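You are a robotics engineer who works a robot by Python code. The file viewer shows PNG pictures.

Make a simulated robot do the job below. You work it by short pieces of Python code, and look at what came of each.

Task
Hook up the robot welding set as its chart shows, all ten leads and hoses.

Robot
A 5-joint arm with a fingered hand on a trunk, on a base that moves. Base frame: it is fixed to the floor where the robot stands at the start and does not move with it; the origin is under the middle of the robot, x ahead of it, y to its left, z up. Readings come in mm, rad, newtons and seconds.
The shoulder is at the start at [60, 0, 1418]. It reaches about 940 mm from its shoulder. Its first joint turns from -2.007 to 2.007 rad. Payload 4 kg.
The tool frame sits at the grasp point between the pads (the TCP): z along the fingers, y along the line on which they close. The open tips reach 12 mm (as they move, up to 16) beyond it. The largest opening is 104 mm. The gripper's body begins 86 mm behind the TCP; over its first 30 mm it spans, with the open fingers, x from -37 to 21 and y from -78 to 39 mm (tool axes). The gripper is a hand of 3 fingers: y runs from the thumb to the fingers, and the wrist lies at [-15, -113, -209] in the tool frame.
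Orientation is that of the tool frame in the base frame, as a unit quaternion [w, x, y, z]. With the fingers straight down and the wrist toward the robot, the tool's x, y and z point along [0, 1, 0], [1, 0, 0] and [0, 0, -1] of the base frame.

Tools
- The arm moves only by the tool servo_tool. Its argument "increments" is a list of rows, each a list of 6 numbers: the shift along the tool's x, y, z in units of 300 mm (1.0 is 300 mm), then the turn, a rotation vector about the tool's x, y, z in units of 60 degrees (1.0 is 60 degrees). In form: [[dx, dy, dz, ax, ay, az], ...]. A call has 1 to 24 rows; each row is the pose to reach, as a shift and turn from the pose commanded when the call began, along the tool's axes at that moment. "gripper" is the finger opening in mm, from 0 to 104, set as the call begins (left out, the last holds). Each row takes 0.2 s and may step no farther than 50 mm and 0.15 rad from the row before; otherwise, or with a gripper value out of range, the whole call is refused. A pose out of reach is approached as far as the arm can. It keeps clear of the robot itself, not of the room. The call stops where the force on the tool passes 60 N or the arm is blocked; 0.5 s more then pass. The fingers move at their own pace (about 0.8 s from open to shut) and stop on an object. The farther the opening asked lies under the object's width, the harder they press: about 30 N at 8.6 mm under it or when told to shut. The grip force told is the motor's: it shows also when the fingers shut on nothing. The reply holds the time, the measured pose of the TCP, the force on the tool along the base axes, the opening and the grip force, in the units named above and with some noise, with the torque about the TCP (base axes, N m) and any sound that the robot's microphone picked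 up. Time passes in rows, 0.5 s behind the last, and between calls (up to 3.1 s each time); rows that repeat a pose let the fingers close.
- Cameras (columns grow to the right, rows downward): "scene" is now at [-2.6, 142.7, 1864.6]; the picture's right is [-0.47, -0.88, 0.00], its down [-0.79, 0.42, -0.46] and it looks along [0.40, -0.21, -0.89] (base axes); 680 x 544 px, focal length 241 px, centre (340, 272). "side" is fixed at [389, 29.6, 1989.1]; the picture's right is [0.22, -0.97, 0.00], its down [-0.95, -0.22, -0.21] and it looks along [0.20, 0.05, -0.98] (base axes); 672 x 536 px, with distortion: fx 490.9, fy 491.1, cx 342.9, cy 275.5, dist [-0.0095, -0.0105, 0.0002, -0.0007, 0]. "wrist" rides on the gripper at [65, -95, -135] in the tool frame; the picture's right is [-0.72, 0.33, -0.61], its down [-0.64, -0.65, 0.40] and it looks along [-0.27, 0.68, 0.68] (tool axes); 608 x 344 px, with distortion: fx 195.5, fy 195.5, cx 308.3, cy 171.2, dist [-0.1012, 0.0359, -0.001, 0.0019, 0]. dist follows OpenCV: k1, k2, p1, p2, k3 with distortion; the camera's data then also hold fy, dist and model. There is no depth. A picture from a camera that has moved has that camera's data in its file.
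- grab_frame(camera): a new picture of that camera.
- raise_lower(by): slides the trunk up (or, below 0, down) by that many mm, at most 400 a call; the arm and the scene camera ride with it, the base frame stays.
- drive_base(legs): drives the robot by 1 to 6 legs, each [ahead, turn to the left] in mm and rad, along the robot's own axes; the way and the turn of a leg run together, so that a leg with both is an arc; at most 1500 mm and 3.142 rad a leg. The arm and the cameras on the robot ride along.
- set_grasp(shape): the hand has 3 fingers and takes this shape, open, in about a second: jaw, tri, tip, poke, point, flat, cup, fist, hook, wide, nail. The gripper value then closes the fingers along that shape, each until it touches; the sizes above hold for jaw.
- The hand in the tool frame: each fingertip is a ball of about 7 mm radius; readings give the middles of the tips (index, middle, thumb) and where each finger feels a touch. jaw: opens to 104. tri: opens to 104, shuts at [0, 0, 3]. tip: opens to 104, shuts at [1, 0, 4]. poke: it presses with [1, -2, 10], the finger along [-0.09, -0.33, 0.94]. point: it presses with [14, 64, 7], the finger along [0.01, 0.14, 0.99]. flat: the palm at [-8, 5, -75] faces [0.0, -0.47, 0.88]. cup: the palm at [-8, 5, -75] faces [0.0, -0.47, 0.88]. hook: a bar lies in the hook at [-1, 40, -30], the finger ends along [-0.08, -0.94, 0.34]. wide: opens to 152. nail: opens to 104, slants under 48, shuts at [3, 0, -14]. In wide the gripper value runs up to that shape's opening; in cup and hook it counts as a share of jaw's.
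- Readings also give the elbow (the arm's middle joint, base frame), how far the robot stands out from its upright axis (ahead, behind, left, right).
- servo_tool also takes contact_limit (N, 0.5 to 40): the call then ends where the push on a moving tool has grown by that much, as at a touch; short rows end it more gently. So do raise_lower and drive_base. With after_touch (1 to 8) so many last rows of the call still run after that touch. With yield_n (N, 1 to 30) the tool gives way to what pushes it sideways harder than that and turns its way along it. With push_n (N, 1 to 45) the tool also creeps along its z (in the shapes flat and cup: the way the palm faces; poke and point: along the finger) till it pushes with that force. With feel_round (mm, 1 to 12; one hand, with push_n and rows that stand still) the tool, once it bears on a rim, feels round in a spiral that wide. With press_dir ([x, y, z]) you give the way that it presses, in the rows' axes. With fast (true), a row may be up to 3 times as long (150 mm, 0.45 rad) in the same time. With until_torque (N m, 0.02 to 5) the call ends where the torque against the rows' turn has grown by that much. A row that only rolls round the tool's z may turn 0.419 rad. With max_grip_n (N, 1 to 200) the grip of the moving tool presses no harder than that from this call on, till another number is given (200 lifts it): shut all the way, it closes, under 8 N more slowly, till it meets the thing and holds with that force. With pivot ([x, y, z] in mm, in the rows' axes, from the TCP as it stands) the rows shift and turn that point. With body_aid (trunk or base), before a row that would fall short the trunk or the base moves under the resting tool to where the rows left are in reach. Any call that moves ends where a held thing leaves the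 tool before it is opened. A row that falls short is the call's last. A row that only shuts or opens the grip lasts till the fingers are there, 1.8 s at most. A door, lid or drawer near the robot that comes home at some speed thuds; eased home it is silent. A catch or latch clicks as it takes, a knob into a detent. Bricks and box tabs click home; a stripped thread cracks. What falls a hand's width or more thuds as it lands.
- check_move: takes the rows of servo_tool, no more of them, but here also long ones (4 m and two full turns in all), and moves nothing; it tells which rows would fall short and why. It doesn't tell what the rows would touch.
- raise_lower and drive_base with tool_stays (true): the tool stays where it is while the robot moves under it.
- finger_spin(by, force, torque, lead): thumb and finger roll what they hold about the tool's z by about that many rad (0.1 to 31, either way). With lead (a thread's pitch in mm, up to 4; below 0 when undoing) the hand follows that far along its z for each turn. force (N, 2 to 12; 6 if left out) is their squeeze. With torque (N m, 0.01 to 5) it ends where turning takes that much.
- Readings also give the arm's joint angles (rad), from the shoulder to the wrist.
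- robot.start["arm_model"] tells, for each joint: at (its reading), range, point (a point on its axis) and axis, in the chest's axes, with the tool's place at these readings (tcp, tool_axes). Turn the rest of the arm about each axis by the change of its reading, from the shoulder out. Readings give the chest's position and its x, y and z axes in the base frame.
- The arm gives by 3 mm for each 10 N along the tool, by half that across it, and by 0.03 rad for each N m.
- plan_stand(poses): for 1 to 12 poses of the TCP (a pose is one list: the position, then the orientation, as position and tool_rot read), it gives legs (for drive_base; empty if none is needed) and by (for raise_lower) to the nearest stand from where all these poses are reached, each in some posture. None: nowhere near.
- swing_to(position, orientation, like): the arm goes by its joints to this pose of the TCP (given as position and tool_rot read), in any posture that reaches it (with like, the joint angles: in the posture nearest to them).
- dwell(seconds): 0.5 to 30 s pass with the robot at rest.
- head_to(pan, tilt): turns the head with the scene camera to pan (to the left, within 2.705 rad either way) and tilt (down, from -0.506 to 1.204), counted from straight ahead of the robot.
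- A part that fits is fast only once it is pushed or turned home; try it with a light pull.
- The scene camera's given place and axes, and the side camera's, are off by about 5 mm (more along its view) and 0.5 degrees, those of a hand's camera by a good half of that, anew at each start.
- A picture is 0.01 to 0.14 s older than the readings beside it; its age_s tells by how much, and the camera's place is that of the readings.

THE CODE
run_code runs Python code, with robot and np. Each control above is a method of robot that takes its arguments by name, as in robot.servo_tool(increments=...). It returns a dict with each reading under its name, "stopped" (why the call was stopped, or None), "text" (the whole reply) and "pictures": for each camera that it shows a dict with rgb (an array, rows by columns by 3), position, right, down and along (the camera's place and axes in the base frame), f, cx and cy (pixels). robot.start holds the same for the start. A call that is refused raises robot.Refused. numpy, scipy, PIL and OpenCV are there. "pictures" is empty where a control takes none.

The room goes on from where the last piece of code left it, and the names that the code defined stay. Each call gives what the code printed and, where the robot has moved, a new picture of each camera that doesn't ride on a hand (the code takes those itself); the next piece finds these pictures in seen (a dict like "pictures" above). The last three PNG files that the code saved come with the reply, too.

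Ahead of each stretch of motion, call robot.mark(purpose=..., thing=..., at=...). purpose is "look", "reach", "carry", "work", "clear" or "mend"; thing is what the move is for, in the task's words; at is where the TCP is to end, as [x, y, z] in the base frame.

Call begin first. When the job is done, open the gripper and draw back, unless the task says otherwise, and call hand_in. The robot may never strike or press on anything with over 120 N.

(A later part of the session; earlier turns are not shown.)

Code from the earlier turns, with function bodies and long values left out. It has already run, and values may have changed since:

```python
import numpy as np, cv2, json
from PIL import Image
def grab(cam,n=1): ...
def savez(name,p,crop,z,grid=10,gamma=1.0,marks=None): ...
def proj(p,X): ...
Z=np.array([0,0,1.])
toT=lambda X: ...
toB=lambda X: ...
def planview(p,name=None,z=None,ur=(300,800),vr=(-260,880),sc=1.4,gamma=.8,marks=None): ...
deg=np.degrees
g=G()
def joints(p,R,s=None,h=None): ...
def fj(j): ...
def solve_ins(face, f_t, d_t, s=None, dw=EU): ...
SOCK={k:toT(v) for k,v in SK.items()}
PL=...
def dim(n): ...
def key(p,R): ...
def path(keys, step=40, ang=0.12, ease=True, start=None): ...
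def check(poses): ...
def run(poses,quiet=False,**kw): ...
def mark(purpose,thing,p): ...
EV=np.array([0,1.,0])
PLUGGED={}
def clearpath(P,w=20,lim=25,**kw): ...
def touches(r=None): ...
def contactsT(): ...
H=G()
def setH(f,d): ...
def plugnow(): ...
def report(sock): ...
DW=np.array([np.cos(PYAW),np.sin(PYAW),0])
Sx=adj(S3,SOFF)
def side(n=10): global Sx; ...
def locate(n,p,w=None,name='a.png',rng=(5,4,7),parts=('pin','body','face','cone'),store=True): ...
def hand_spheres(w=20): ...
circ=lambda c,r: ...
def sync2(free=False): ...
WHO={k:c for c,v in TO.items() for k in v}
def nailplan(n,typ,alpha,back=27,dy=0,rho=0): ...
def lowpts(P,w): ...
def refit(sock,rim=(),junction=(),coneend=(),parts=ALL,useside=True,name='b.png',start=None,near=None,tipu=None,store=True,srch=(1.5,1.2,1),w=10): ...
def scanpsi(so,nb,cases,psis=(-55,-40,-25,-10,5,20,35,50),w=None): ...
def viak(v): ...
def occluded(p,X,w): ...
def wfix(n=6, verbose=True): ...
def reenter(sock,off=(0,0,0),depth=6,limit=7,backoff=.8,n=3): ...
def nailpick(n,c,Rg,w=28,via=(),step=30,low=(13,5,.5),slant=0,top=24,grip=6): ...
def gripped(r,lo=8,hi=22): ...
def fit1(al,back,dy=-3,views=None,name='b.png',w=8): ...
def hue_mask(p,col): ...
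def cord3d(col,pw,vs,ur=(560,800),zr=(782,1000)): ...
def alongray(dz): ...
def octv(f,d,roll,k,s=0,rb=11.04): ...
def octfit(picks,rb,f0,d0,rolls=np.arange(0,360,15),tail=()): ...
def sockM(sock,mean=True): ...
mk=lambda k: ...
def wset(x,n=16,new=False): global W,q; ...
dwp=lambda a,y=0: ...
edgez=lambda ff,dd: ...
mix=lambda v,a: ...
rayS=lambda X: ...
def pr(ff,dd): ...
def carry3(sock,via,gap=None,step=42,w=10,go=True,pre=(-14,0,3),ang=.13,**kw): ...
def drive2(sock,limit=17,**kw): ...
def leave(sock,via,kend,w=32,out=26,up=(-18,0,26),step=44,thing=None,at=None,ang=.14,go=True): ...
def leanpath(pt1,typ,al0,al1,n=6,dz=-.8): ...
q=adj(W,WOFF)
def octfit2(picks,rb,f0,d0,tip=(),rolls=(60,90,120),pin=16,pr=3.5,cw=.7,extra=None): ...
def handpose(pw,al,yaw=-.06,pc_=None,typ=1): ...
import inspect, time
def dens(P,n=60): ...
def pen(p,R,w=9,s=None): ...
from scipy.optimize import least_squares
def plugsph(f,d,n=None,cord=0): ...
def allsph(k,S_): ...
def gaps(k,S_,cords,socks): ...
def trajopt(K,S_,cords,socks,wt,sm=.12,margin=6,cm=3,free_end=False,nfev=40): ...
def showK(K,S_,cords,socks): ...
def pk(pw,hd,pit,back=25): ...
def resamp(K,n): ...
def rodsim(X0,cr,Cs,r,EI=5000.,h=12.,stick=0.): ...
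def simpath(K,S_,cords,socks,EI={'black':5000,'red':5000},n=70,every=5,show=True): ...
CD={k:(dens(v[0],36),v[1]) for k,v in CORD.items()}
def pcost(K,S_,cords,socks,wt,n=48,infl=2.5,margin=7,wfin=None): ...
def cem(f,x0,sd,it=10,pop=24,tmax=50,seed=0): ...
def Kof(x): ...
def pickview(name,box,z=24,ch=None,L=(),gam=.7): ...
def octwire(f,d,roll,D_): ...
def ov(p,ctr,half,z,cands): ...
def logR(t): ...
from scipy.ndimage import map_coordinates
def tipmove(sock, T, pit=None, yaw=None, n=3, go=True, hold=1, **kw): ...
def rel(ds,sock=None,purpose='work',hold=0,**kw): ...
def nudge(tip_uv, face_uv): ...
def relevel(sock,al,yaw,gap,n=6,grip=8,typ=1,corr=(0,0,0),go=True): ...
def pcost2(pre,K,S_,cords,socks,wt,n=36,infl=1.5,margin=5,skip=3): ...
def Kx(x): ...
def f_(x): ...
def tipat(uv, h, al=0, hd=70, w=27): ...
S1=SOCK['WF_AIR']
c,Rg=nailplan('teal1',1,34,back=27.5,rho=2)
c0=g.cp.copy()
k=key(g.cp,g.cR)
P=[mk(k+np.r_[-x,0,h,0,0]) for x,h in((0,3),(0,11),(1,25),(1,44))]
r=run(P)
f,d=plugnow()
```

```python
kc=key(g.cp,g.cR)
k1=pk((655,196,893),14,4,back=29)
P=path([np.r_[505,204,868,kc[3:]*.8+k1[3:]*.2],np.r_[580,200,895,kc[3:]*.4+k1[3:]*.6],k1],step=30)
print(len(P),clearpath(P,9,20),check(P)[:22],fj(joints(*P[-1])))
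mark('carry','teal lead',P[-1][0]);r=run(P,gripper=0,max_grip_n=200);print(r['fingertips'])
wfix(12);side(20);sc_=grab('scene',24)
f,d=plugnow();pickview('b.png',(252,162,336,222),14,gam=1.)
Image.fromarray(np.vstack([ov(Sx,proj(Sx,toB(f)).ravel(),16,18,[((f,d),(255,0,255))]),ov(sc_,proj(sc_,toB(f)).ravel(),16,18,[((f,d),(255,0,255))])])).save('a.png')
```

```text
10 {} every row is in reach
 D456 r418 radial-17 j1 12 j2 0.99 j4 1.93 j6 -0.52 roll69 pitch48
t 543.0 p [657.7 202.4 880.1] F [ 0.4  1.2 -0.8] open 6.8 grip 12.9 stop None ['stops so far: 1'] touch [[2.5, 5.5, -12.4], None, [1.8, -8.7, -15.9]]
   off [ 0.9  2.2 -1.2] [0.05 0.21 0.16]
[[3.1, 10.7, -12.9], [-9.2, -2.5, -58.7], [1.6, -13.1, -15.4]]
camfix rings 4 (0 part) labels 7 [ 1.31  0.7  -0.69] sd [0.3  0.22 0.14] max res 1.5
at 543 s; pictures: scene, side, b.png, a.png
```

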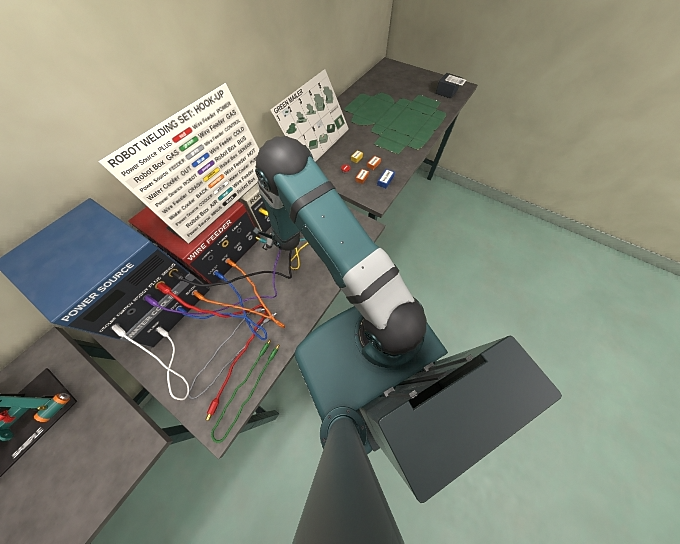

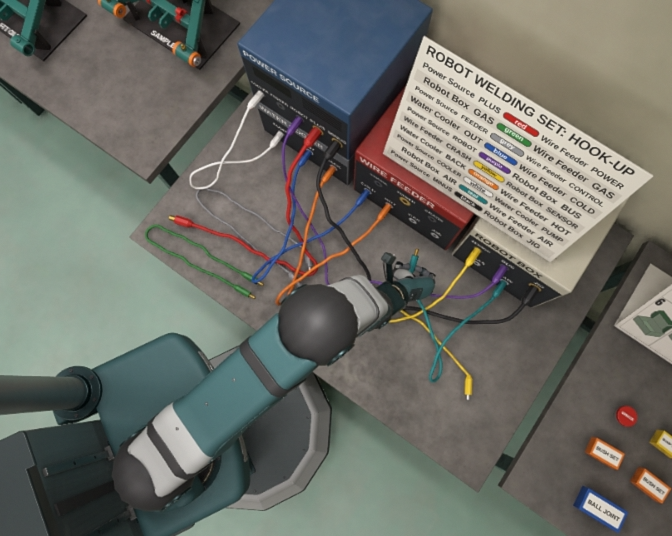

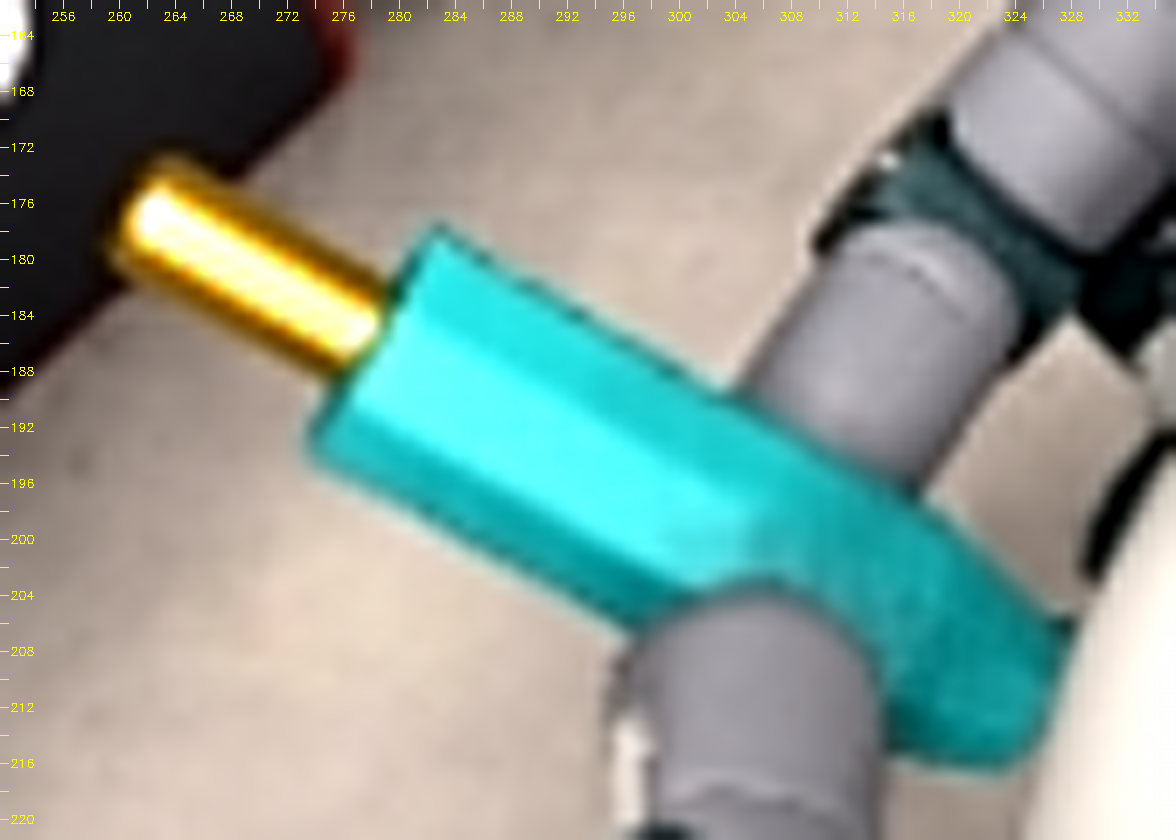

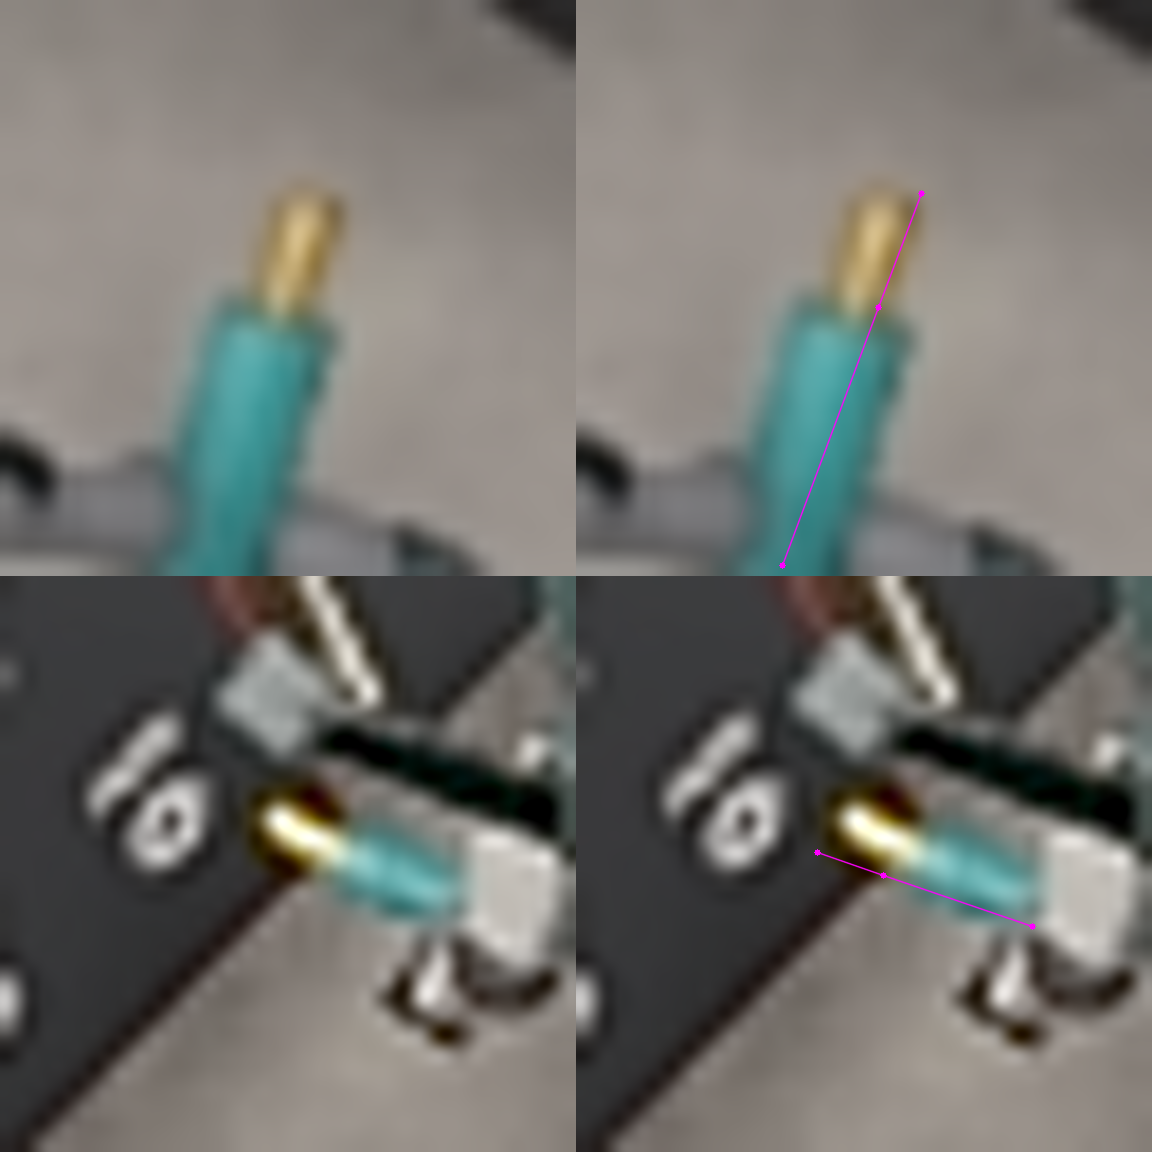

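```python
ctr=proj(Sx,toB(f)).ravel();o0=np.array([int(ctr[0]-16),int(ctr[1]-16)])-.5
st,sf,sm_=o0+np.array([311,190])/18,o0+np.array([281,314])/18,o0+np.array([240,470])/18
def sidepk(tip,face,mid=None,pin=16,sd=.3):
    def ex(ff,dd):
        a,b,c_=proj(Sx,toB(np.array([ff+pin*dd,ff,ff-22*dd])));t=(a-b)/np.linalg.norm(a-b);cr=lambda e:t[0]*e[1]-t[1]*e[0]
        r=[cr(a-tip)/sd,cr(b-face)/sd,(a-tip)@t/(2*sd),(b-face)@t/(2*sd)]
        return r+([cr(c_-mid)/sd] if mid is not None else [])
    return ex
pk_=[(0,0,(282.6,177.4)),(1,0,(279.9,183.0)),(2,0,(276.0,189.9)),(3,0,(273.4,193.9)),(0,None,(302,189.5)),(3,None,(295,206.2)),(2,None,(298,202.4)),(1,None,(292,189.8))]
f0,d0=plugnow()
fa,da=octfit2(pk_,7.6,f0,d0,tip=(260.2,175.4),rolls=(20,45,70))
fb,db=octfit2(pk_,7.6,f0,d0,tip=(260.2,175.4),rolls=(20,45,70),extra=sidepk(st,sf,sm_))
print((fa+16*da).round(1),(fb+16*db).round(1))
fc,dc=refit('WF_AIR',start=(fb,db),store=False,w=8);print((fc+16*dc).round(1))
```

```text
cost 7.6 roll 46 sd [0.4 0.3 1.  0.8 2.2 1.9] res [-0.6  2.4  0.5  0.5  0.5 -0.7 -0.6 -1.3 -0.3  1.3  0.9 -0.7 -0.3 -0.4  0.6 -1.4 -0.2]
  in hand [32.5 -4.8 -8.6] [ 0.982 -0.07   0.175] alpha 10.1
cost 13.3 roll 47 sd [0.4 0.2 0.8 0.7 1.8 1.9] res [-0.7  2.4  0.1  0.5  0.2 -0.8 -0.3 -1.7 -0.1  1.9  1.  -0.9  0.3 -0.3  0.1 -1.   0.4  0.2 -1.3 -0.6 -0.3 -2.7]
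  in hand [32.2 -4.1 -7.8] [ 0.98  -0.062  0.191] alpha 11.0
[687.8 212.2 915.8] [688.4 211.8 914.6]
face [677.7 205.9 900.9] heading 15.2 pitch 17.9 rb 7.6 n [64, 42] rms 0.59 sd [0.3 0.2 0.6 0.5 1.4 0.1]
  tip [-75.   11.6  71.8] in hand [30.2 -0.4 -2.5] [0.936 0.049 0.349]
[692.4 209.9 905.8]
at 543 s; pictures: b.png
```

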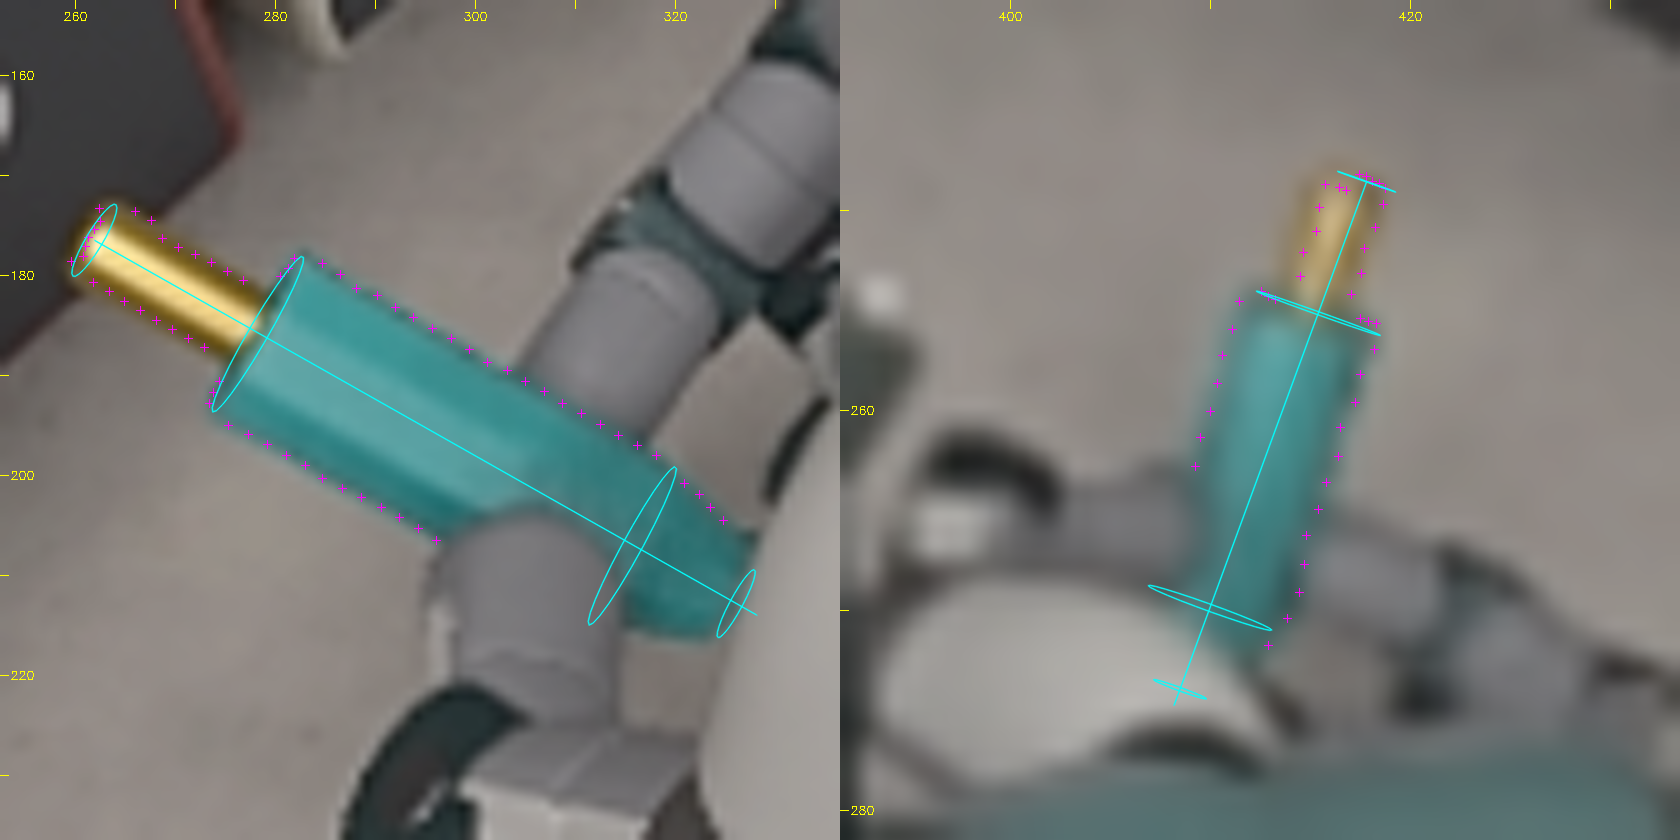

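```python
def ringoff(p,socks,rad_px):
    out=[]
    for so in socks:
        S=SOCK[so];D_=dim(WHO[so]);th=np.linspace(0,2*np.pi,40,endpoint=False);G=p['fl'].mean(2)
        pts=lambda r_:proj(p,toB(S+np.cos(th)[:,None]*EV*r_+np.sin(th)[:,None]*Z*r_))
        a,b,c_=pts(8.),pts(1.),pts(15.);best=None
        for dx in np.arange(-rad_px,rad_px,.1):
            for dy in np.arange(-rad_px,rad_px,.1):
                sm=lambda u:map_coordinates(G,[u[:,1]+dy,u[:,0]+dx],order=1).mean()
                s_=sm(a)-.35*sm(b)-.6*sm(c_[20:])
                if best is None or s_>best[0]:best=(s_,dx,dy)
        out.append(best[1:])
    return np.array(out).round(1)
oS=ringoff(Sx,['WF_AIR','WF_GAS'],1.5);oC=ringoff(sc_,['WF_AIR','WF_GAS'],2.6);print(oS,oC)
def blob(p,ctr,r=2.6):
    I=p['fl'];yy,xx=np.mgrid[:I.shape[0],:I.shape[1]];w=np.maximum(0,I[...,0]-I[...,2]-25)*(np.hypot(xx-ctr[0],yy-ctr[1])<r);return np.array([(w*xx).sum(),(w*yy).sum()])/w.sum()
ctc=proj(sc_,toB(f)).ravel();oc=np.array([int(ctc[0]-16),int(ctc[1]-16)])-.5
mC=oc+np.array([297,833-576])/18;mS=blob(Sx,(st+sf)/2,5);mW=np.array([269.2,180.7]);print(mC,blob(sc_,mC,3),mS)
cam=toT(q['position']);X0=fb+8*db;X0=X0+least_squares(lambda x:np.r_[proj(q,toB(X0+x)).ravel()-mW,x[2]],np.zeros(3)).x;l=(X0-cam)/np.linalg.norm(X0-cam)
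for t in(-4,0,4,8,12):
    X=X0+t*l;print(t,X.round(1),'side',(proj(Sx,toB(X)).ravel()+oS.mean(0)-mS).round(2),'scene',(proj(sc_,toB(X)).ravel()+oC.mean(0)-mC).round(2))
```

```text
[[-0.1  0.1]
 [-0.1  0.1]] [[ 2.  -0.6]
 [ 2.1 -0.7]]
[257.    237.778] [257.179 237.709] [416.063 251.352]
-4 [679.4 210.4 914.1] side [-1.16  0.69] scene [ 0.63 -0.04]
0 [681.5 209.7 910.8] side [-0.61  0.55] scene [0.64 0.09]
4 [683.5 209.  907.4] side [-0.06  0.41] scene [0.64 0.23]
8 [685.5 208.2 904. ] side [0.48 0.27] scene [0.65 0.36]
12 [687.6 207.5 900.6] side [1.02 0.14] scene [0.66 0.49]
at 543 s; pictures: none, as the robot has not moved
```

```python
Xm=X0+3.3*l;pin_=np.mean(contactsT(),0);Xp=fb+((pin_-fb)@db)*db+l*1.2;d=(Xm-Xp)/np.linalg.norm(Xm-Xp);f=Xm-8*d;setH(f,d);print(H.f,H.d,deg(np.arcsin(H.d[2])))
sync2(True)
def tipkey(sock,T,pit,yaw=0):return key(*solve_ins(SOCK[sock]+DW*T[0]+np.array([0,T[1],T[2]]),H.f+dim(H.n)['pin']*H.d,H.d,None,dwp(pit,yaw)))
kT=tipkey('WF_AIR',(-5,0,0),13)
P=path([kT+np.r_[-28,0,22,0,0],kT+np.r_[-8,0,2,0,0],kT],step=20)
print(len(P),clearpath(P,9,20),clearpath([mk(tipkey('WF_AIR',(3,0,0),13))],9,20),fj(joints(*P[-1])),[{n:int(v.min()) for n,v in gaps(key(*x),hand_spheres(9),{k:CD[k] for k in('purple','yellow')},[]).items() if n in CD and v.min()<15} for x in P])
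if all(v[0]>5 for v in clearpath(P,9,20).values()):
    mark('carry','teal lead',P[-1][0]);r=run(P+P[-1:]);wfix(12);side(20);report('WF_AIR')
    f,d=plugnow();pickview('b.png',(246,158,326,216),14,L=[np.array([f-36*d,f,f+16*d]),circ(S1,3.5)])
    Image.fromarray(ov(Sx,proj(Sx,toB(f)).ravel(),16,18,[((f,d),(255,0,255))])).save('a.png')
```

```text
[31.514 -2.64  -5.526] [ 0.972 -0.038  0.234] 13.530920925885233
9 {} {} D576 r534 radial-14 j1 14 j2 1.23 j4 1.42 j6 0.09 roll86 pitch67 [{}, {}, {}, {}, {'purple': 10}, {'purple': 13}, {}, {}, {}]
t 545.2 p [722.5 202.9 813.2] F [-0.8  0.2 -0.3] open 6.8 grip 14.0 stop None ['stops so far: 1'] touch [[3.9, 5.6, -13.0], None, [3.0, -9.0, -14.6]]
   off [ 1.7 -0.8  0.7] [ 0.25  0.54 -0.16]
camfix2 pts 275 [ 0.81  0.93 -0.07] sd [0.11 0.07 0.07] rms px 0.17 bias -0.09
tip-socket [-4.2 -0.6  0.2] face gap 19.9 yaw -0.2 pitch 12.5
at 545 s; pictures: scene, side, b.png, a.png
```

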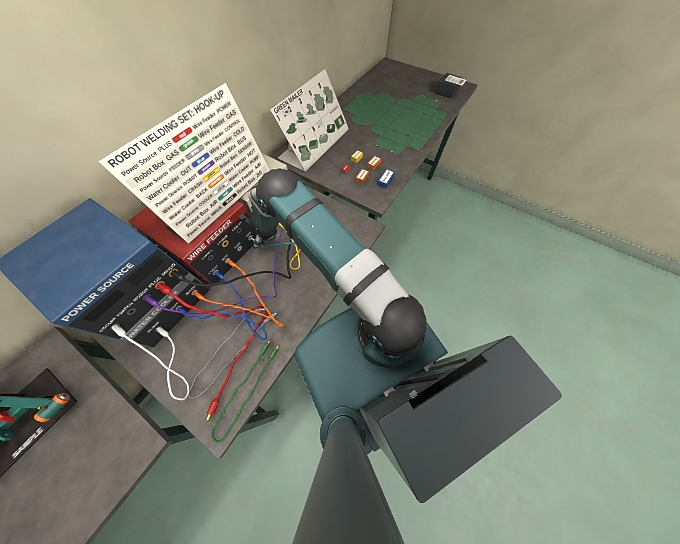

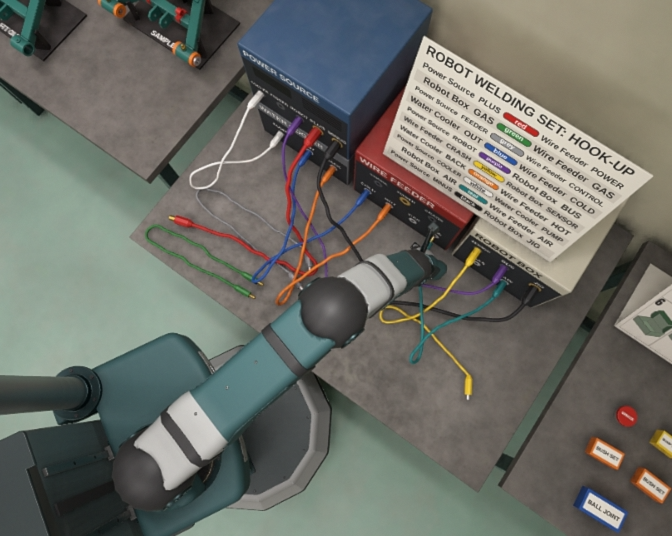

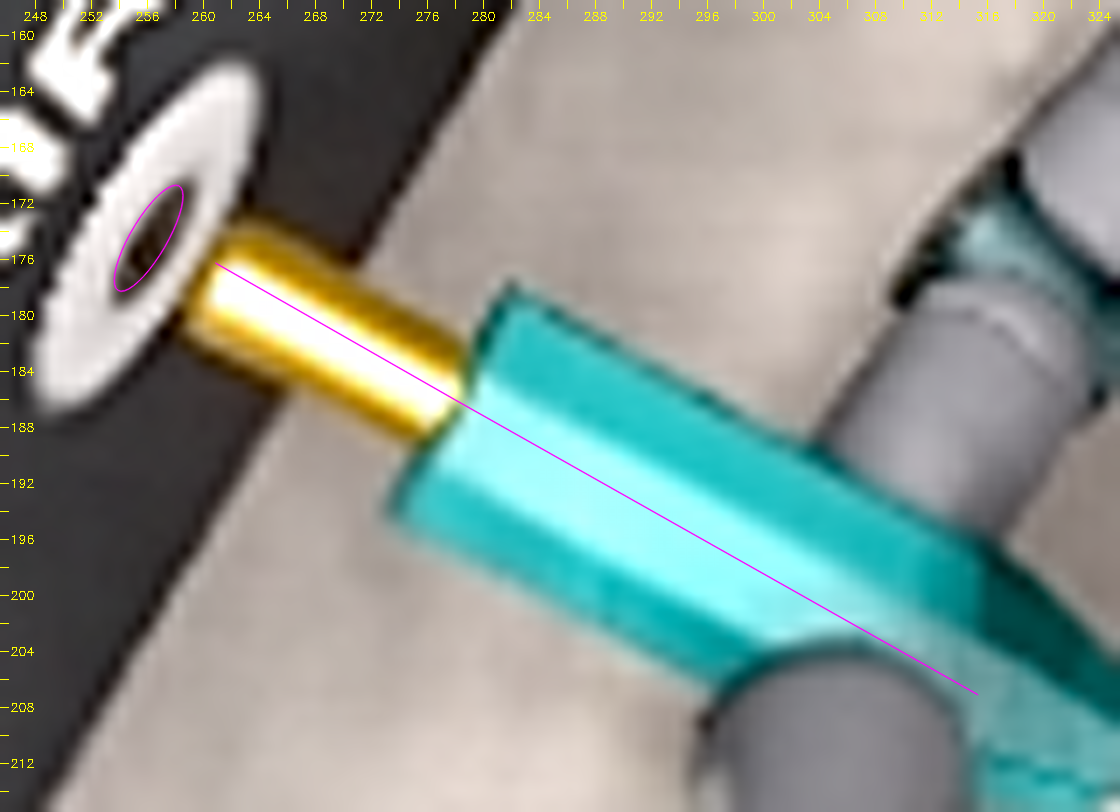

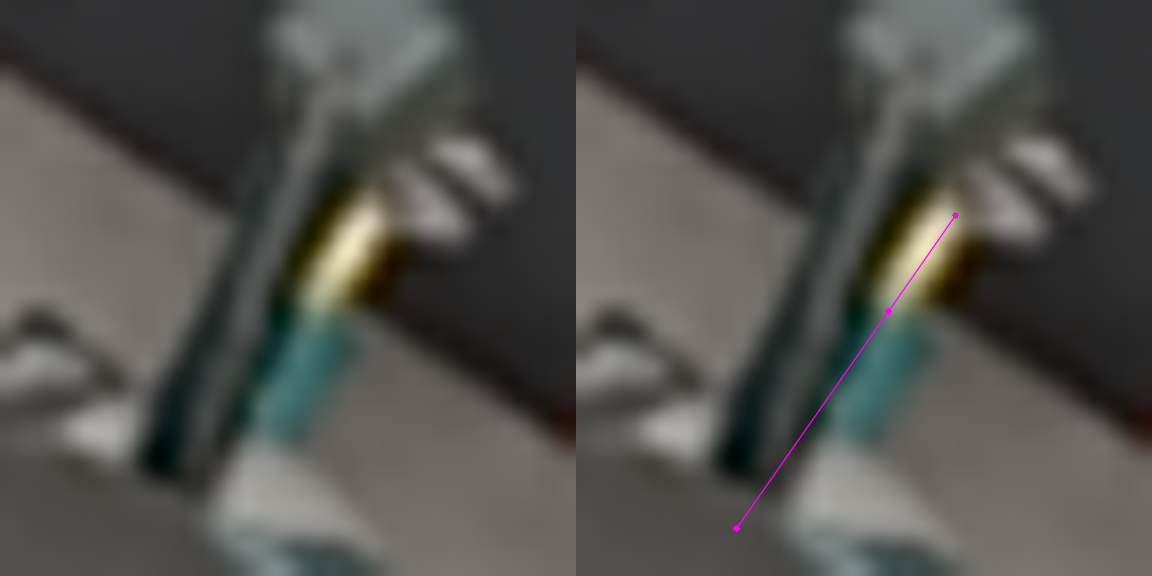

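```python
nudge((260.2,176.5),(277.8,186.2));report('WF_AIR')
r=rel([(2,.1,-.1),(3.6,.1,-.2),(5,.1,-.2),(6.2,.1,-.2),(7.4,.1,-.2)],'WF_AIR',contact_limit=4)
f,d=plugnow();pickview('b.png',(250,160,294,198),22,L=[np.array([f,f+16*d]),circ(S1,3.5)])
```

```text
tip-socket [-4.2 -0.2  0.2] face gap 19.8 yaw 0.7 pitch 12.5
t 546.8 p [729.4 202.9 813.5] F [-2.2 -1.  -0.3] open 6.8 grip 25.6 stop None ['stops so far: 1'] touch [[3.9, 5.7, -13.4], None, [2.0, -9.2, -13.7]]
   off [ 1.2 -0.9  1.2] [-0.04  0.18  0.03]
tip-socket [ 3.2 -0.3 -0. ] face gap 12.4 yaw 1.0 pitch 12.8
  F [-2.2 -1.  -0.3] [-0.01 -0.04 -0.04] defl [ 0.6 -0.9  0.3] [] [[4.5, 10.3, -13.5], [-9.2, -2.5, -58.7], [2.2, -12.5, -15.0]]
at 547 s; pictures: scene, side, b.png
```

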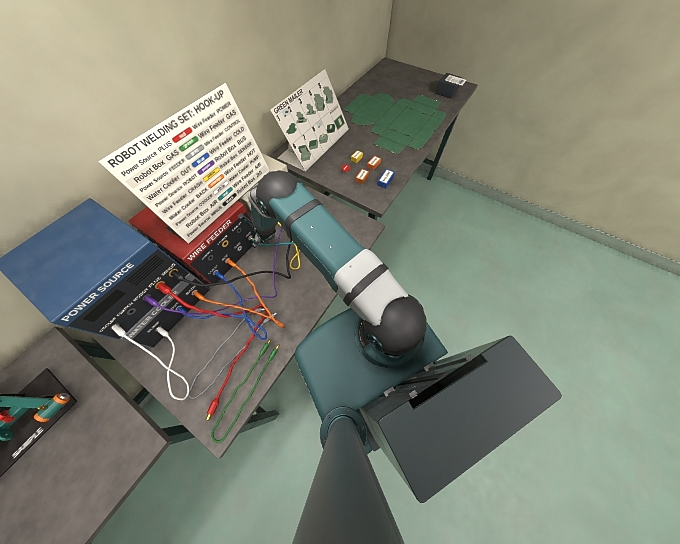

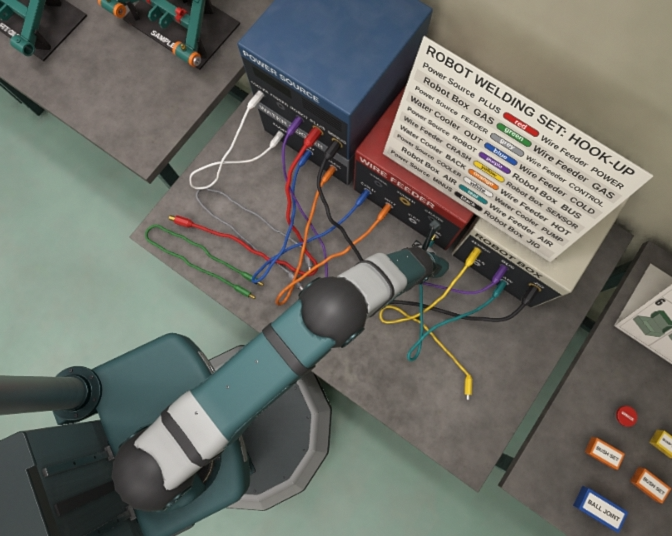

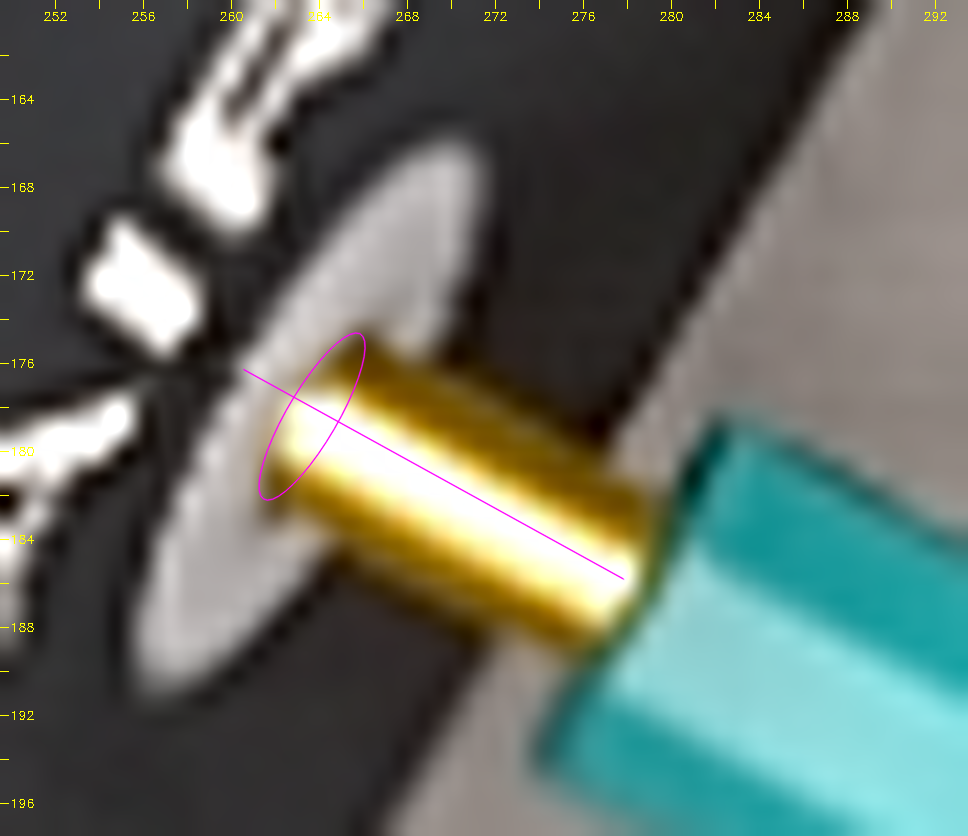

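```python
pc=np.mean([np.mean([touches(l)[i] for l in g.log[-2:]],0) for i in(0,2)],0);back=(H.f-pc)@H.d;pc=H.f-back*H.d;print(pc,back,clearpath([handpose(S1-DW*back,33,-.05)],9,25))
r=relevel('WF_AIR',33,-.05,8.5)
f,d=plugnow();pickview('b.png',(250,160,336,222),12,L=[np.array([f-36*d,f,f+16*d]),circ(S1,3.5),circ(f,7.3)])
```

```text
[  2.934  -1.295 -12.513] 29.526265012505675 {'WF': (20.8, 33, 0)}
pinch shift [ 3.2  1.1 10.1] turn [-1.7 12.9]
t 548.8 p [734.9 204.6 823.3] F [-3.5  0.7 -1.2] open 6.9 grip 7.6 stop None ['stops so far: 1'] touch [[3.3, 6.8, -12.8], None, [2.2, -9.5, -13.2]]
   off [ 1.9 -0.5  0.3] [0.07 0.22 0.  ]
tip-socket [ 7.8 -0.1 -0.1] face gap 8.2 yaw -0.9 pitch -0.7
  F [-3.5  0.7 -1.2] [-0.02  0.01 -0.02] defl [ 1.  -0.2  0.8] pinch-axis [-37.7   0.6   0.5] [] [[2.6, 10.4, -12.5], [-8.8, -2.0, -57.7], [1.9, -13.3, -15.5]]
at 549 s; pictures: scene, side, b.png
```

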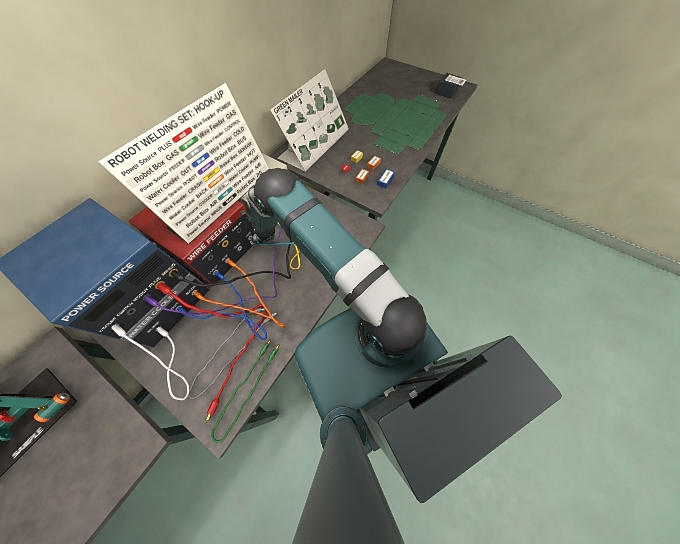

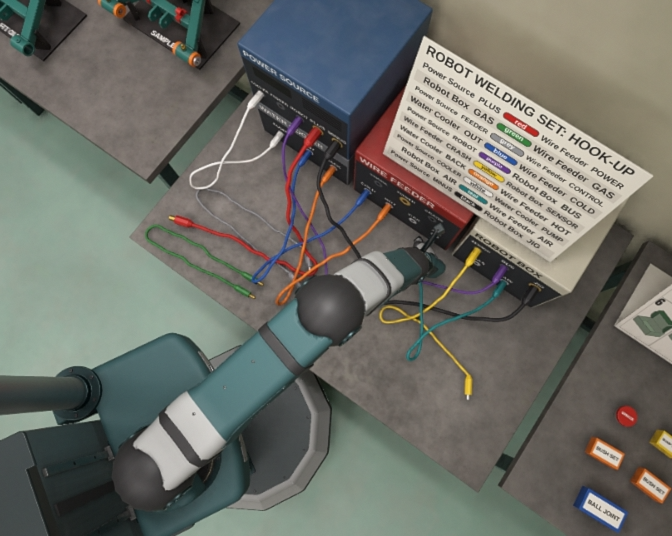

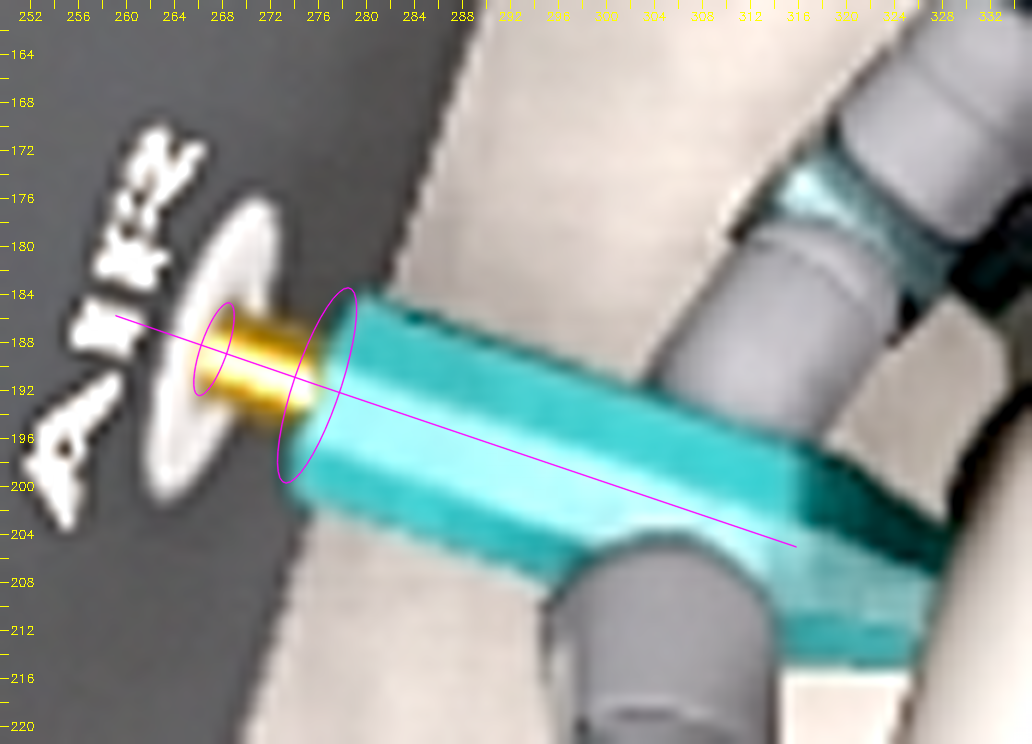

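```python
r=rel([(0,-.3,-.2),(1,-.4,-.3),(3.5,-.4,-.3),(6,-.3,-.1),(8.5,-.1,.2),(11,.2,.6),(13.5,.5,1.1),(15.5,.7,1.5),(17,.8,1.8)],'WF_AIR',gripper=0,max_grip_n=200,contact_limit=18)
pickview('b.png',(250,160,336,222),12,L=[np.array([S1-36*DW,S1]),circ(S1,3.5),circ(S1,7.3)])
```

```text
t 551.0 p [747.6 205.1 824.4] F [-12.   -2.9   0. ] open 7.0 grip 29.7 stop None ['heard: snap', 'stops so far: 1'] touch [[5.2, 7.0, -8.5], None, [-0.6, -6.6, -11.7]]
   off [-2.5 -0.9 -0.4] [ 0.31  0.43 -0.31]
tip-socket [21.1 -0.  -0. ] face gap -5.1 yaw -0.8 pitch -0.9
  F [-12.   -2.9   0. ] [ 0.05 -0.01 -0.1 ] defl [-2.8 -1.  -0.7] ['heard: snap'] [[2.8, 10.9, -12.3], [-9.9, -1.5, -59.2], [-1.5, -12.1, -16.2]]
at 551 s; pictures: scene, side, b.png
```

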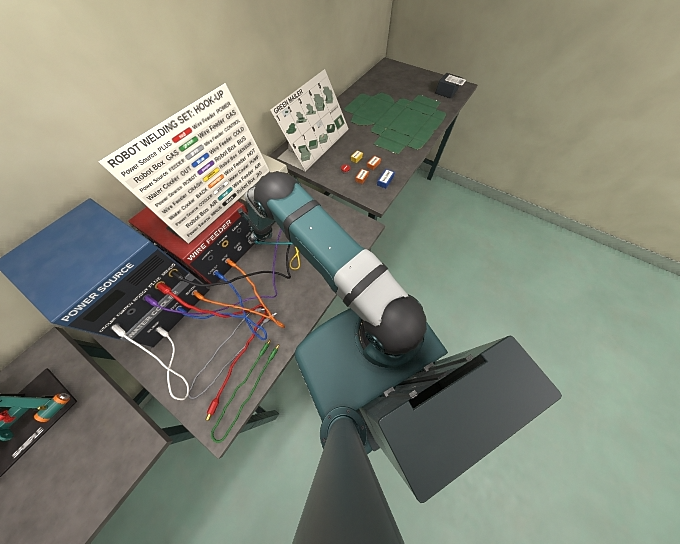

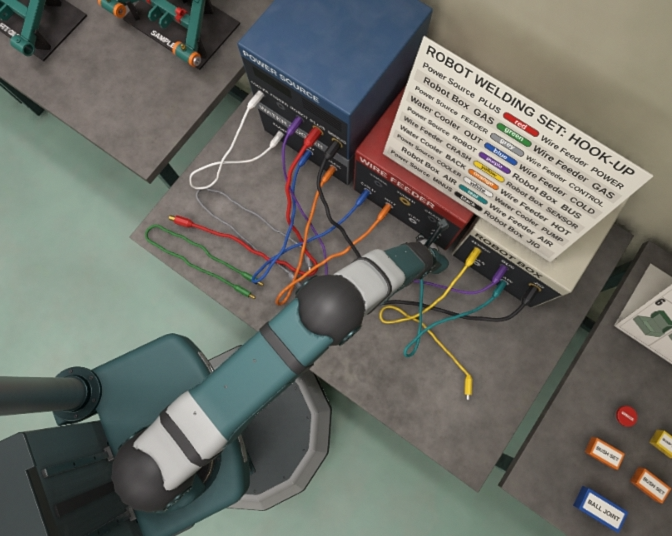

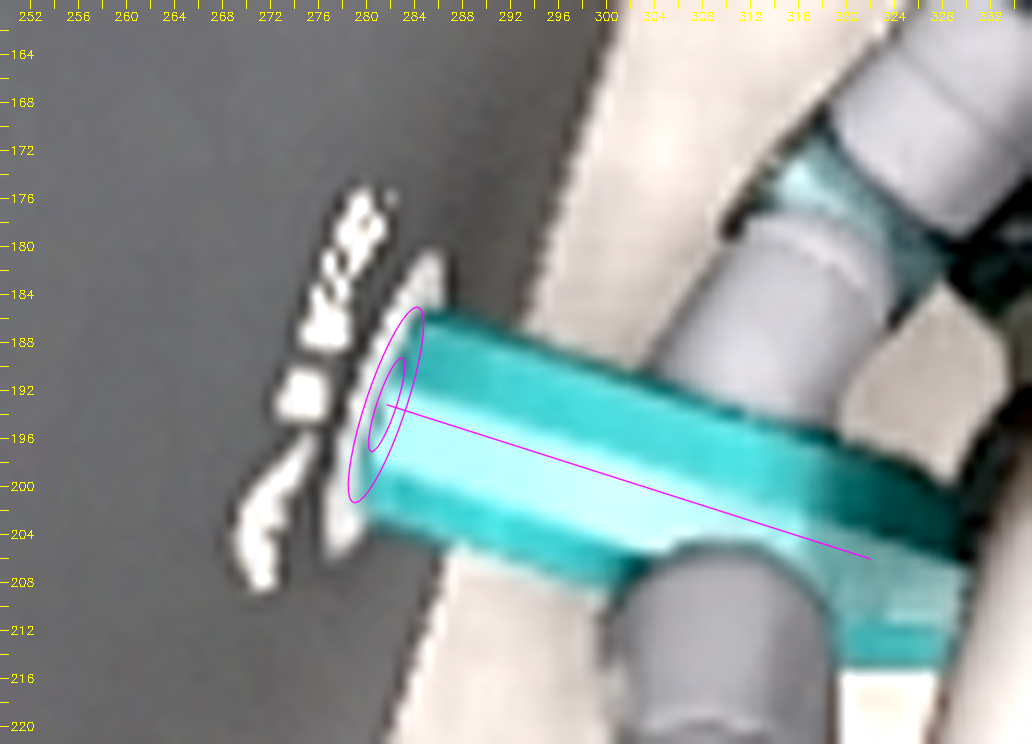

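```python
PLUGGED['WF_AIR']='teal1'
ps=(-55,-45,-35,-25,-15,-5,5,20,35)
scanpsi('RB_GAS',['RB_SENSOR','RB_BUS','RB_AIR'],[(1,32,29),(1,38,26),(1,38,30),(-1,35,26),(-1,42,26),(-1,50,26)],ps)
scanpsi('WF_GAS',['WF_AIR','WF_HOT','WF_COLD'],[(1,32,29),(1,38,26),(-1,25,26),(-1,35,26),(-1,42,26),(-1,50,26)],ps)
scanpsi('WF_CRASH',['WF_AIR','WF_GAS','RB_SENSOR'],[(1,15,26),(1,30,26),(-1,15,26),(-1,25,26),(-1,40,26)],ps)
scanpsi('WF_CONTROL',['WF_HOT','WF_COLD','PS_MINUS'],[(1,15,26),(1,30,26),(-1,15,26),(-1,25,26),(-1,40,26)],ps)
scanpsi('PS_FEEDER',['PS_COOLER','PS_ROBOT','PS_PLUS'],[(1,30,30),(1,38,26),(1,38,31),(1,45,31),(-1,40,30),(-1,52,26),(-1,52,31),(-1,62,30)],ps)
side(16);planview(Sx,'a.png',sc=1.3)
```

```text
RB_GAS with ['RB_SENSOR', 'RB_BUS', 'RB_AIR']  psi (-55, -45, -35, -25, -15, -5, 5, 20, 35)
  +1 a32 b29   8S/20    4S/20   -1S/20   -1S/20   -1S/20    1S/20    4S/20    6A/19    4A/19 
  +1 a38 b26  12S/18   13S/18    4S/18    2S/18    1S/18    3S/18    7S/18    8A/18   10B/14 
  +1 a38 b30    -      17S/22    8S/22    5S/22    4S/22    6S/22    9S/22   10A/22   13B/14 
  -1 a35 b26  21S/ 2!   6S/11    2S/16    3S/16   -1S/16   -4S/16   -5S/16   -5S/16   -5S/16 
  -1 a42 b26  36S/-11   16S/ 4!   9S/11    8S/17    7S/17    4S/17    2S/17    5S/17    5S/17 
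  -1 a50 b26    -      28S/ 0   17S/ 5!  14S/11   14S/17   14S/17   12S/17   15S/17   17S/17 
WF_GAS with ['WF_AIR', 'WF_HOT', 'WF_COLD']  psi (-55, -45, -35, -25, -15, -5, 5, 20, 35)
  +1 a32 b29  13H/20   12A/20    4A/20    0A/20   -1A/20   -3A/20   -4A/20   -5A/20   -4A/19 
  +1 a38 b26   0H/18   16A/18    6A/18    1A/18    0A/18   -2A/18   -2A/18   -1A/18    2A/14 
  -1 a25 b26 -17H/12  -16H/12   -9H/12   -3H/12    1H/12    1H/12    2H/12    4H/12    6H/12 
  -1 a35 b26  -7H/ 2!  -8H/11  -11H/16   -8H/16   -3H/16    3H/16    6H/16    7H/16    9H/16 
  -1 a42 b26   6H/-11    1H/ 4!   0H/11   -4H/17   -2H/17    2H/17    6H/17    9H/17   11H/17 
  -1 a50 b26    -      13H/ 0   10H/ 5!   8H/11    5H/16    5H/17    7H/17   12H/17   12H/17 
WF_CRASH with ['WF_AIR', 'WF_GAS', 'RB_SENSOR']  psi (-55, -45, -35, -25, -15, -5, 5, 20, 35)
  +1 a15 b26  60S/16   57S/16   55S/16   53S/16   52S/16   50S/16   48S/16   46S/16   43S/16 
  +1 a30 b26  63G/18   64A/18   60S/18   56S/18   54S/18   51S/18   48S/18   44S/18   41S/18 
  -1 a15 b26  45G/ 2   49G/ 2   51G/ 3   52G/ 4   53G/ 5   54G/ 5   54G/ 6   56G/ 7   58G/ 7 
  -1 a25 b26  33G/12   40G/12   45G/12   49G/12   51G/12   52G/12   54G/12   56G/12   60G/12 
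  -1 a40 b26  17G/17   28G/17!  33G/17   38G/17   43G/17   48G/17   52G/17   56G/17   62G/17 
WF_CONTROL with ['WF_HOT', 'WF_COLD', 'PS_MINUS']  psi (-55, -45, -35, -25, -15, -5, 5, 20, 35)
  +1 a15 b26  62M/ 3   60H/17   58H/17   57H/17   56H/17   55H/17   54H/17   52H/17   51H/17 
  +1 a30 b26  33M/12   56M/12   62H/18   58H/18   56H/18   54H/18   52H/18   49H/18   41H/18 
  -1 a15 b26  17M/ 2   25M/ 3   28M/ 4   28M/ 4   29M/ 5   30M/ 6   31M/ 6   33M/ 7   36M/ 7 
  -1 a25 b26  -5M/12   11M/12   23M/12   31M/12   32M/12   33M/12   34M/12   38M/12   43M/12 
  -1 a40 b26  21C/18   10M/18!  19M/18   29M/18   40M/18   45M/18   45M/18   49M/18   54M/18 
PS_FEEDER with ['PS_COOLER', 'PS_ROBOT', 'PS_PLUS']  psi (-55, -45, -35, -25, -15, -5, 5, 20, 35)
  +1 a30 b30   3C/22    4R/19   -5R/22  -10R/22  -12R/22  -10R/22  -11R/22   -8R/22   -6R/18 
  +1 a38 b26 -10C/18    5C/18   -3R/18  -10R/18  -11R/18   -9R/18   -8R/18   -5R/18    0R/18 
  +1 a38 b31    -       5C/23   -1R/23   -7R/23   -8R/23   -5R/23   -4R/23    0R/23    5R/23 
  +1 a45 b31    -       2C/23    2R/23   -5R/23   -4R/23    0R/23    3R/23    7R/23   15R/23 
  -1 a40 b30   7C/22    1C/22!  -4C/22  -10C/22  -10C/22   -7C/22   -3C/22   -3C/22   -1C/22 
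  -1 a52 b26    -      13C/18    9C/18!   3C/18   -3C/18   -5C/18   -3C/18    0C/18    0C/18 
  -1 a52 b31    -      15C/23   14C/23!   7C/23    1C/23   -1C/23   -2C/23    3C/23    4C/23 
  -1 a62 b30    -        -      18C/22   19C/22!  13C/22    7C/22    3C/22    4C/22    5C/22
at 551 s; pictures: a.png
```

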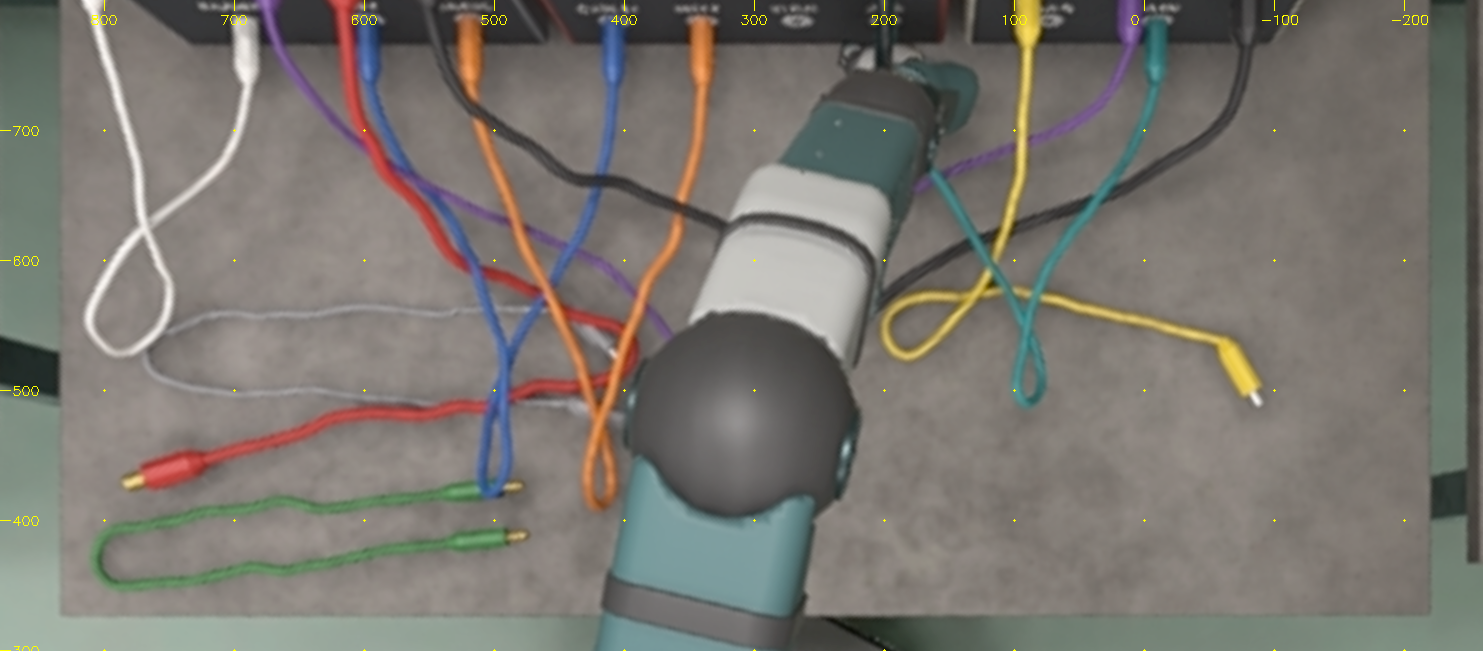

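```python
sc_=grab('scene',16);savez('a.png',sc_,(225,275,310,365),11,grid=5,gamma=.8);savez('b.png',Sx,(215,235,325,320),10,grid=5,gamma=.8)
print(proj(sc_,toB(np.array([[425,495,787],[387,491,787],[426.4,479,787],[388.4,475,787]]))))
```

```text
[[265.049 344.514]
 [273.767 349.527]
 [267.682 340.553]
 [276.36  345.492]]
at 551 s; pictures: a.png, b.png
```

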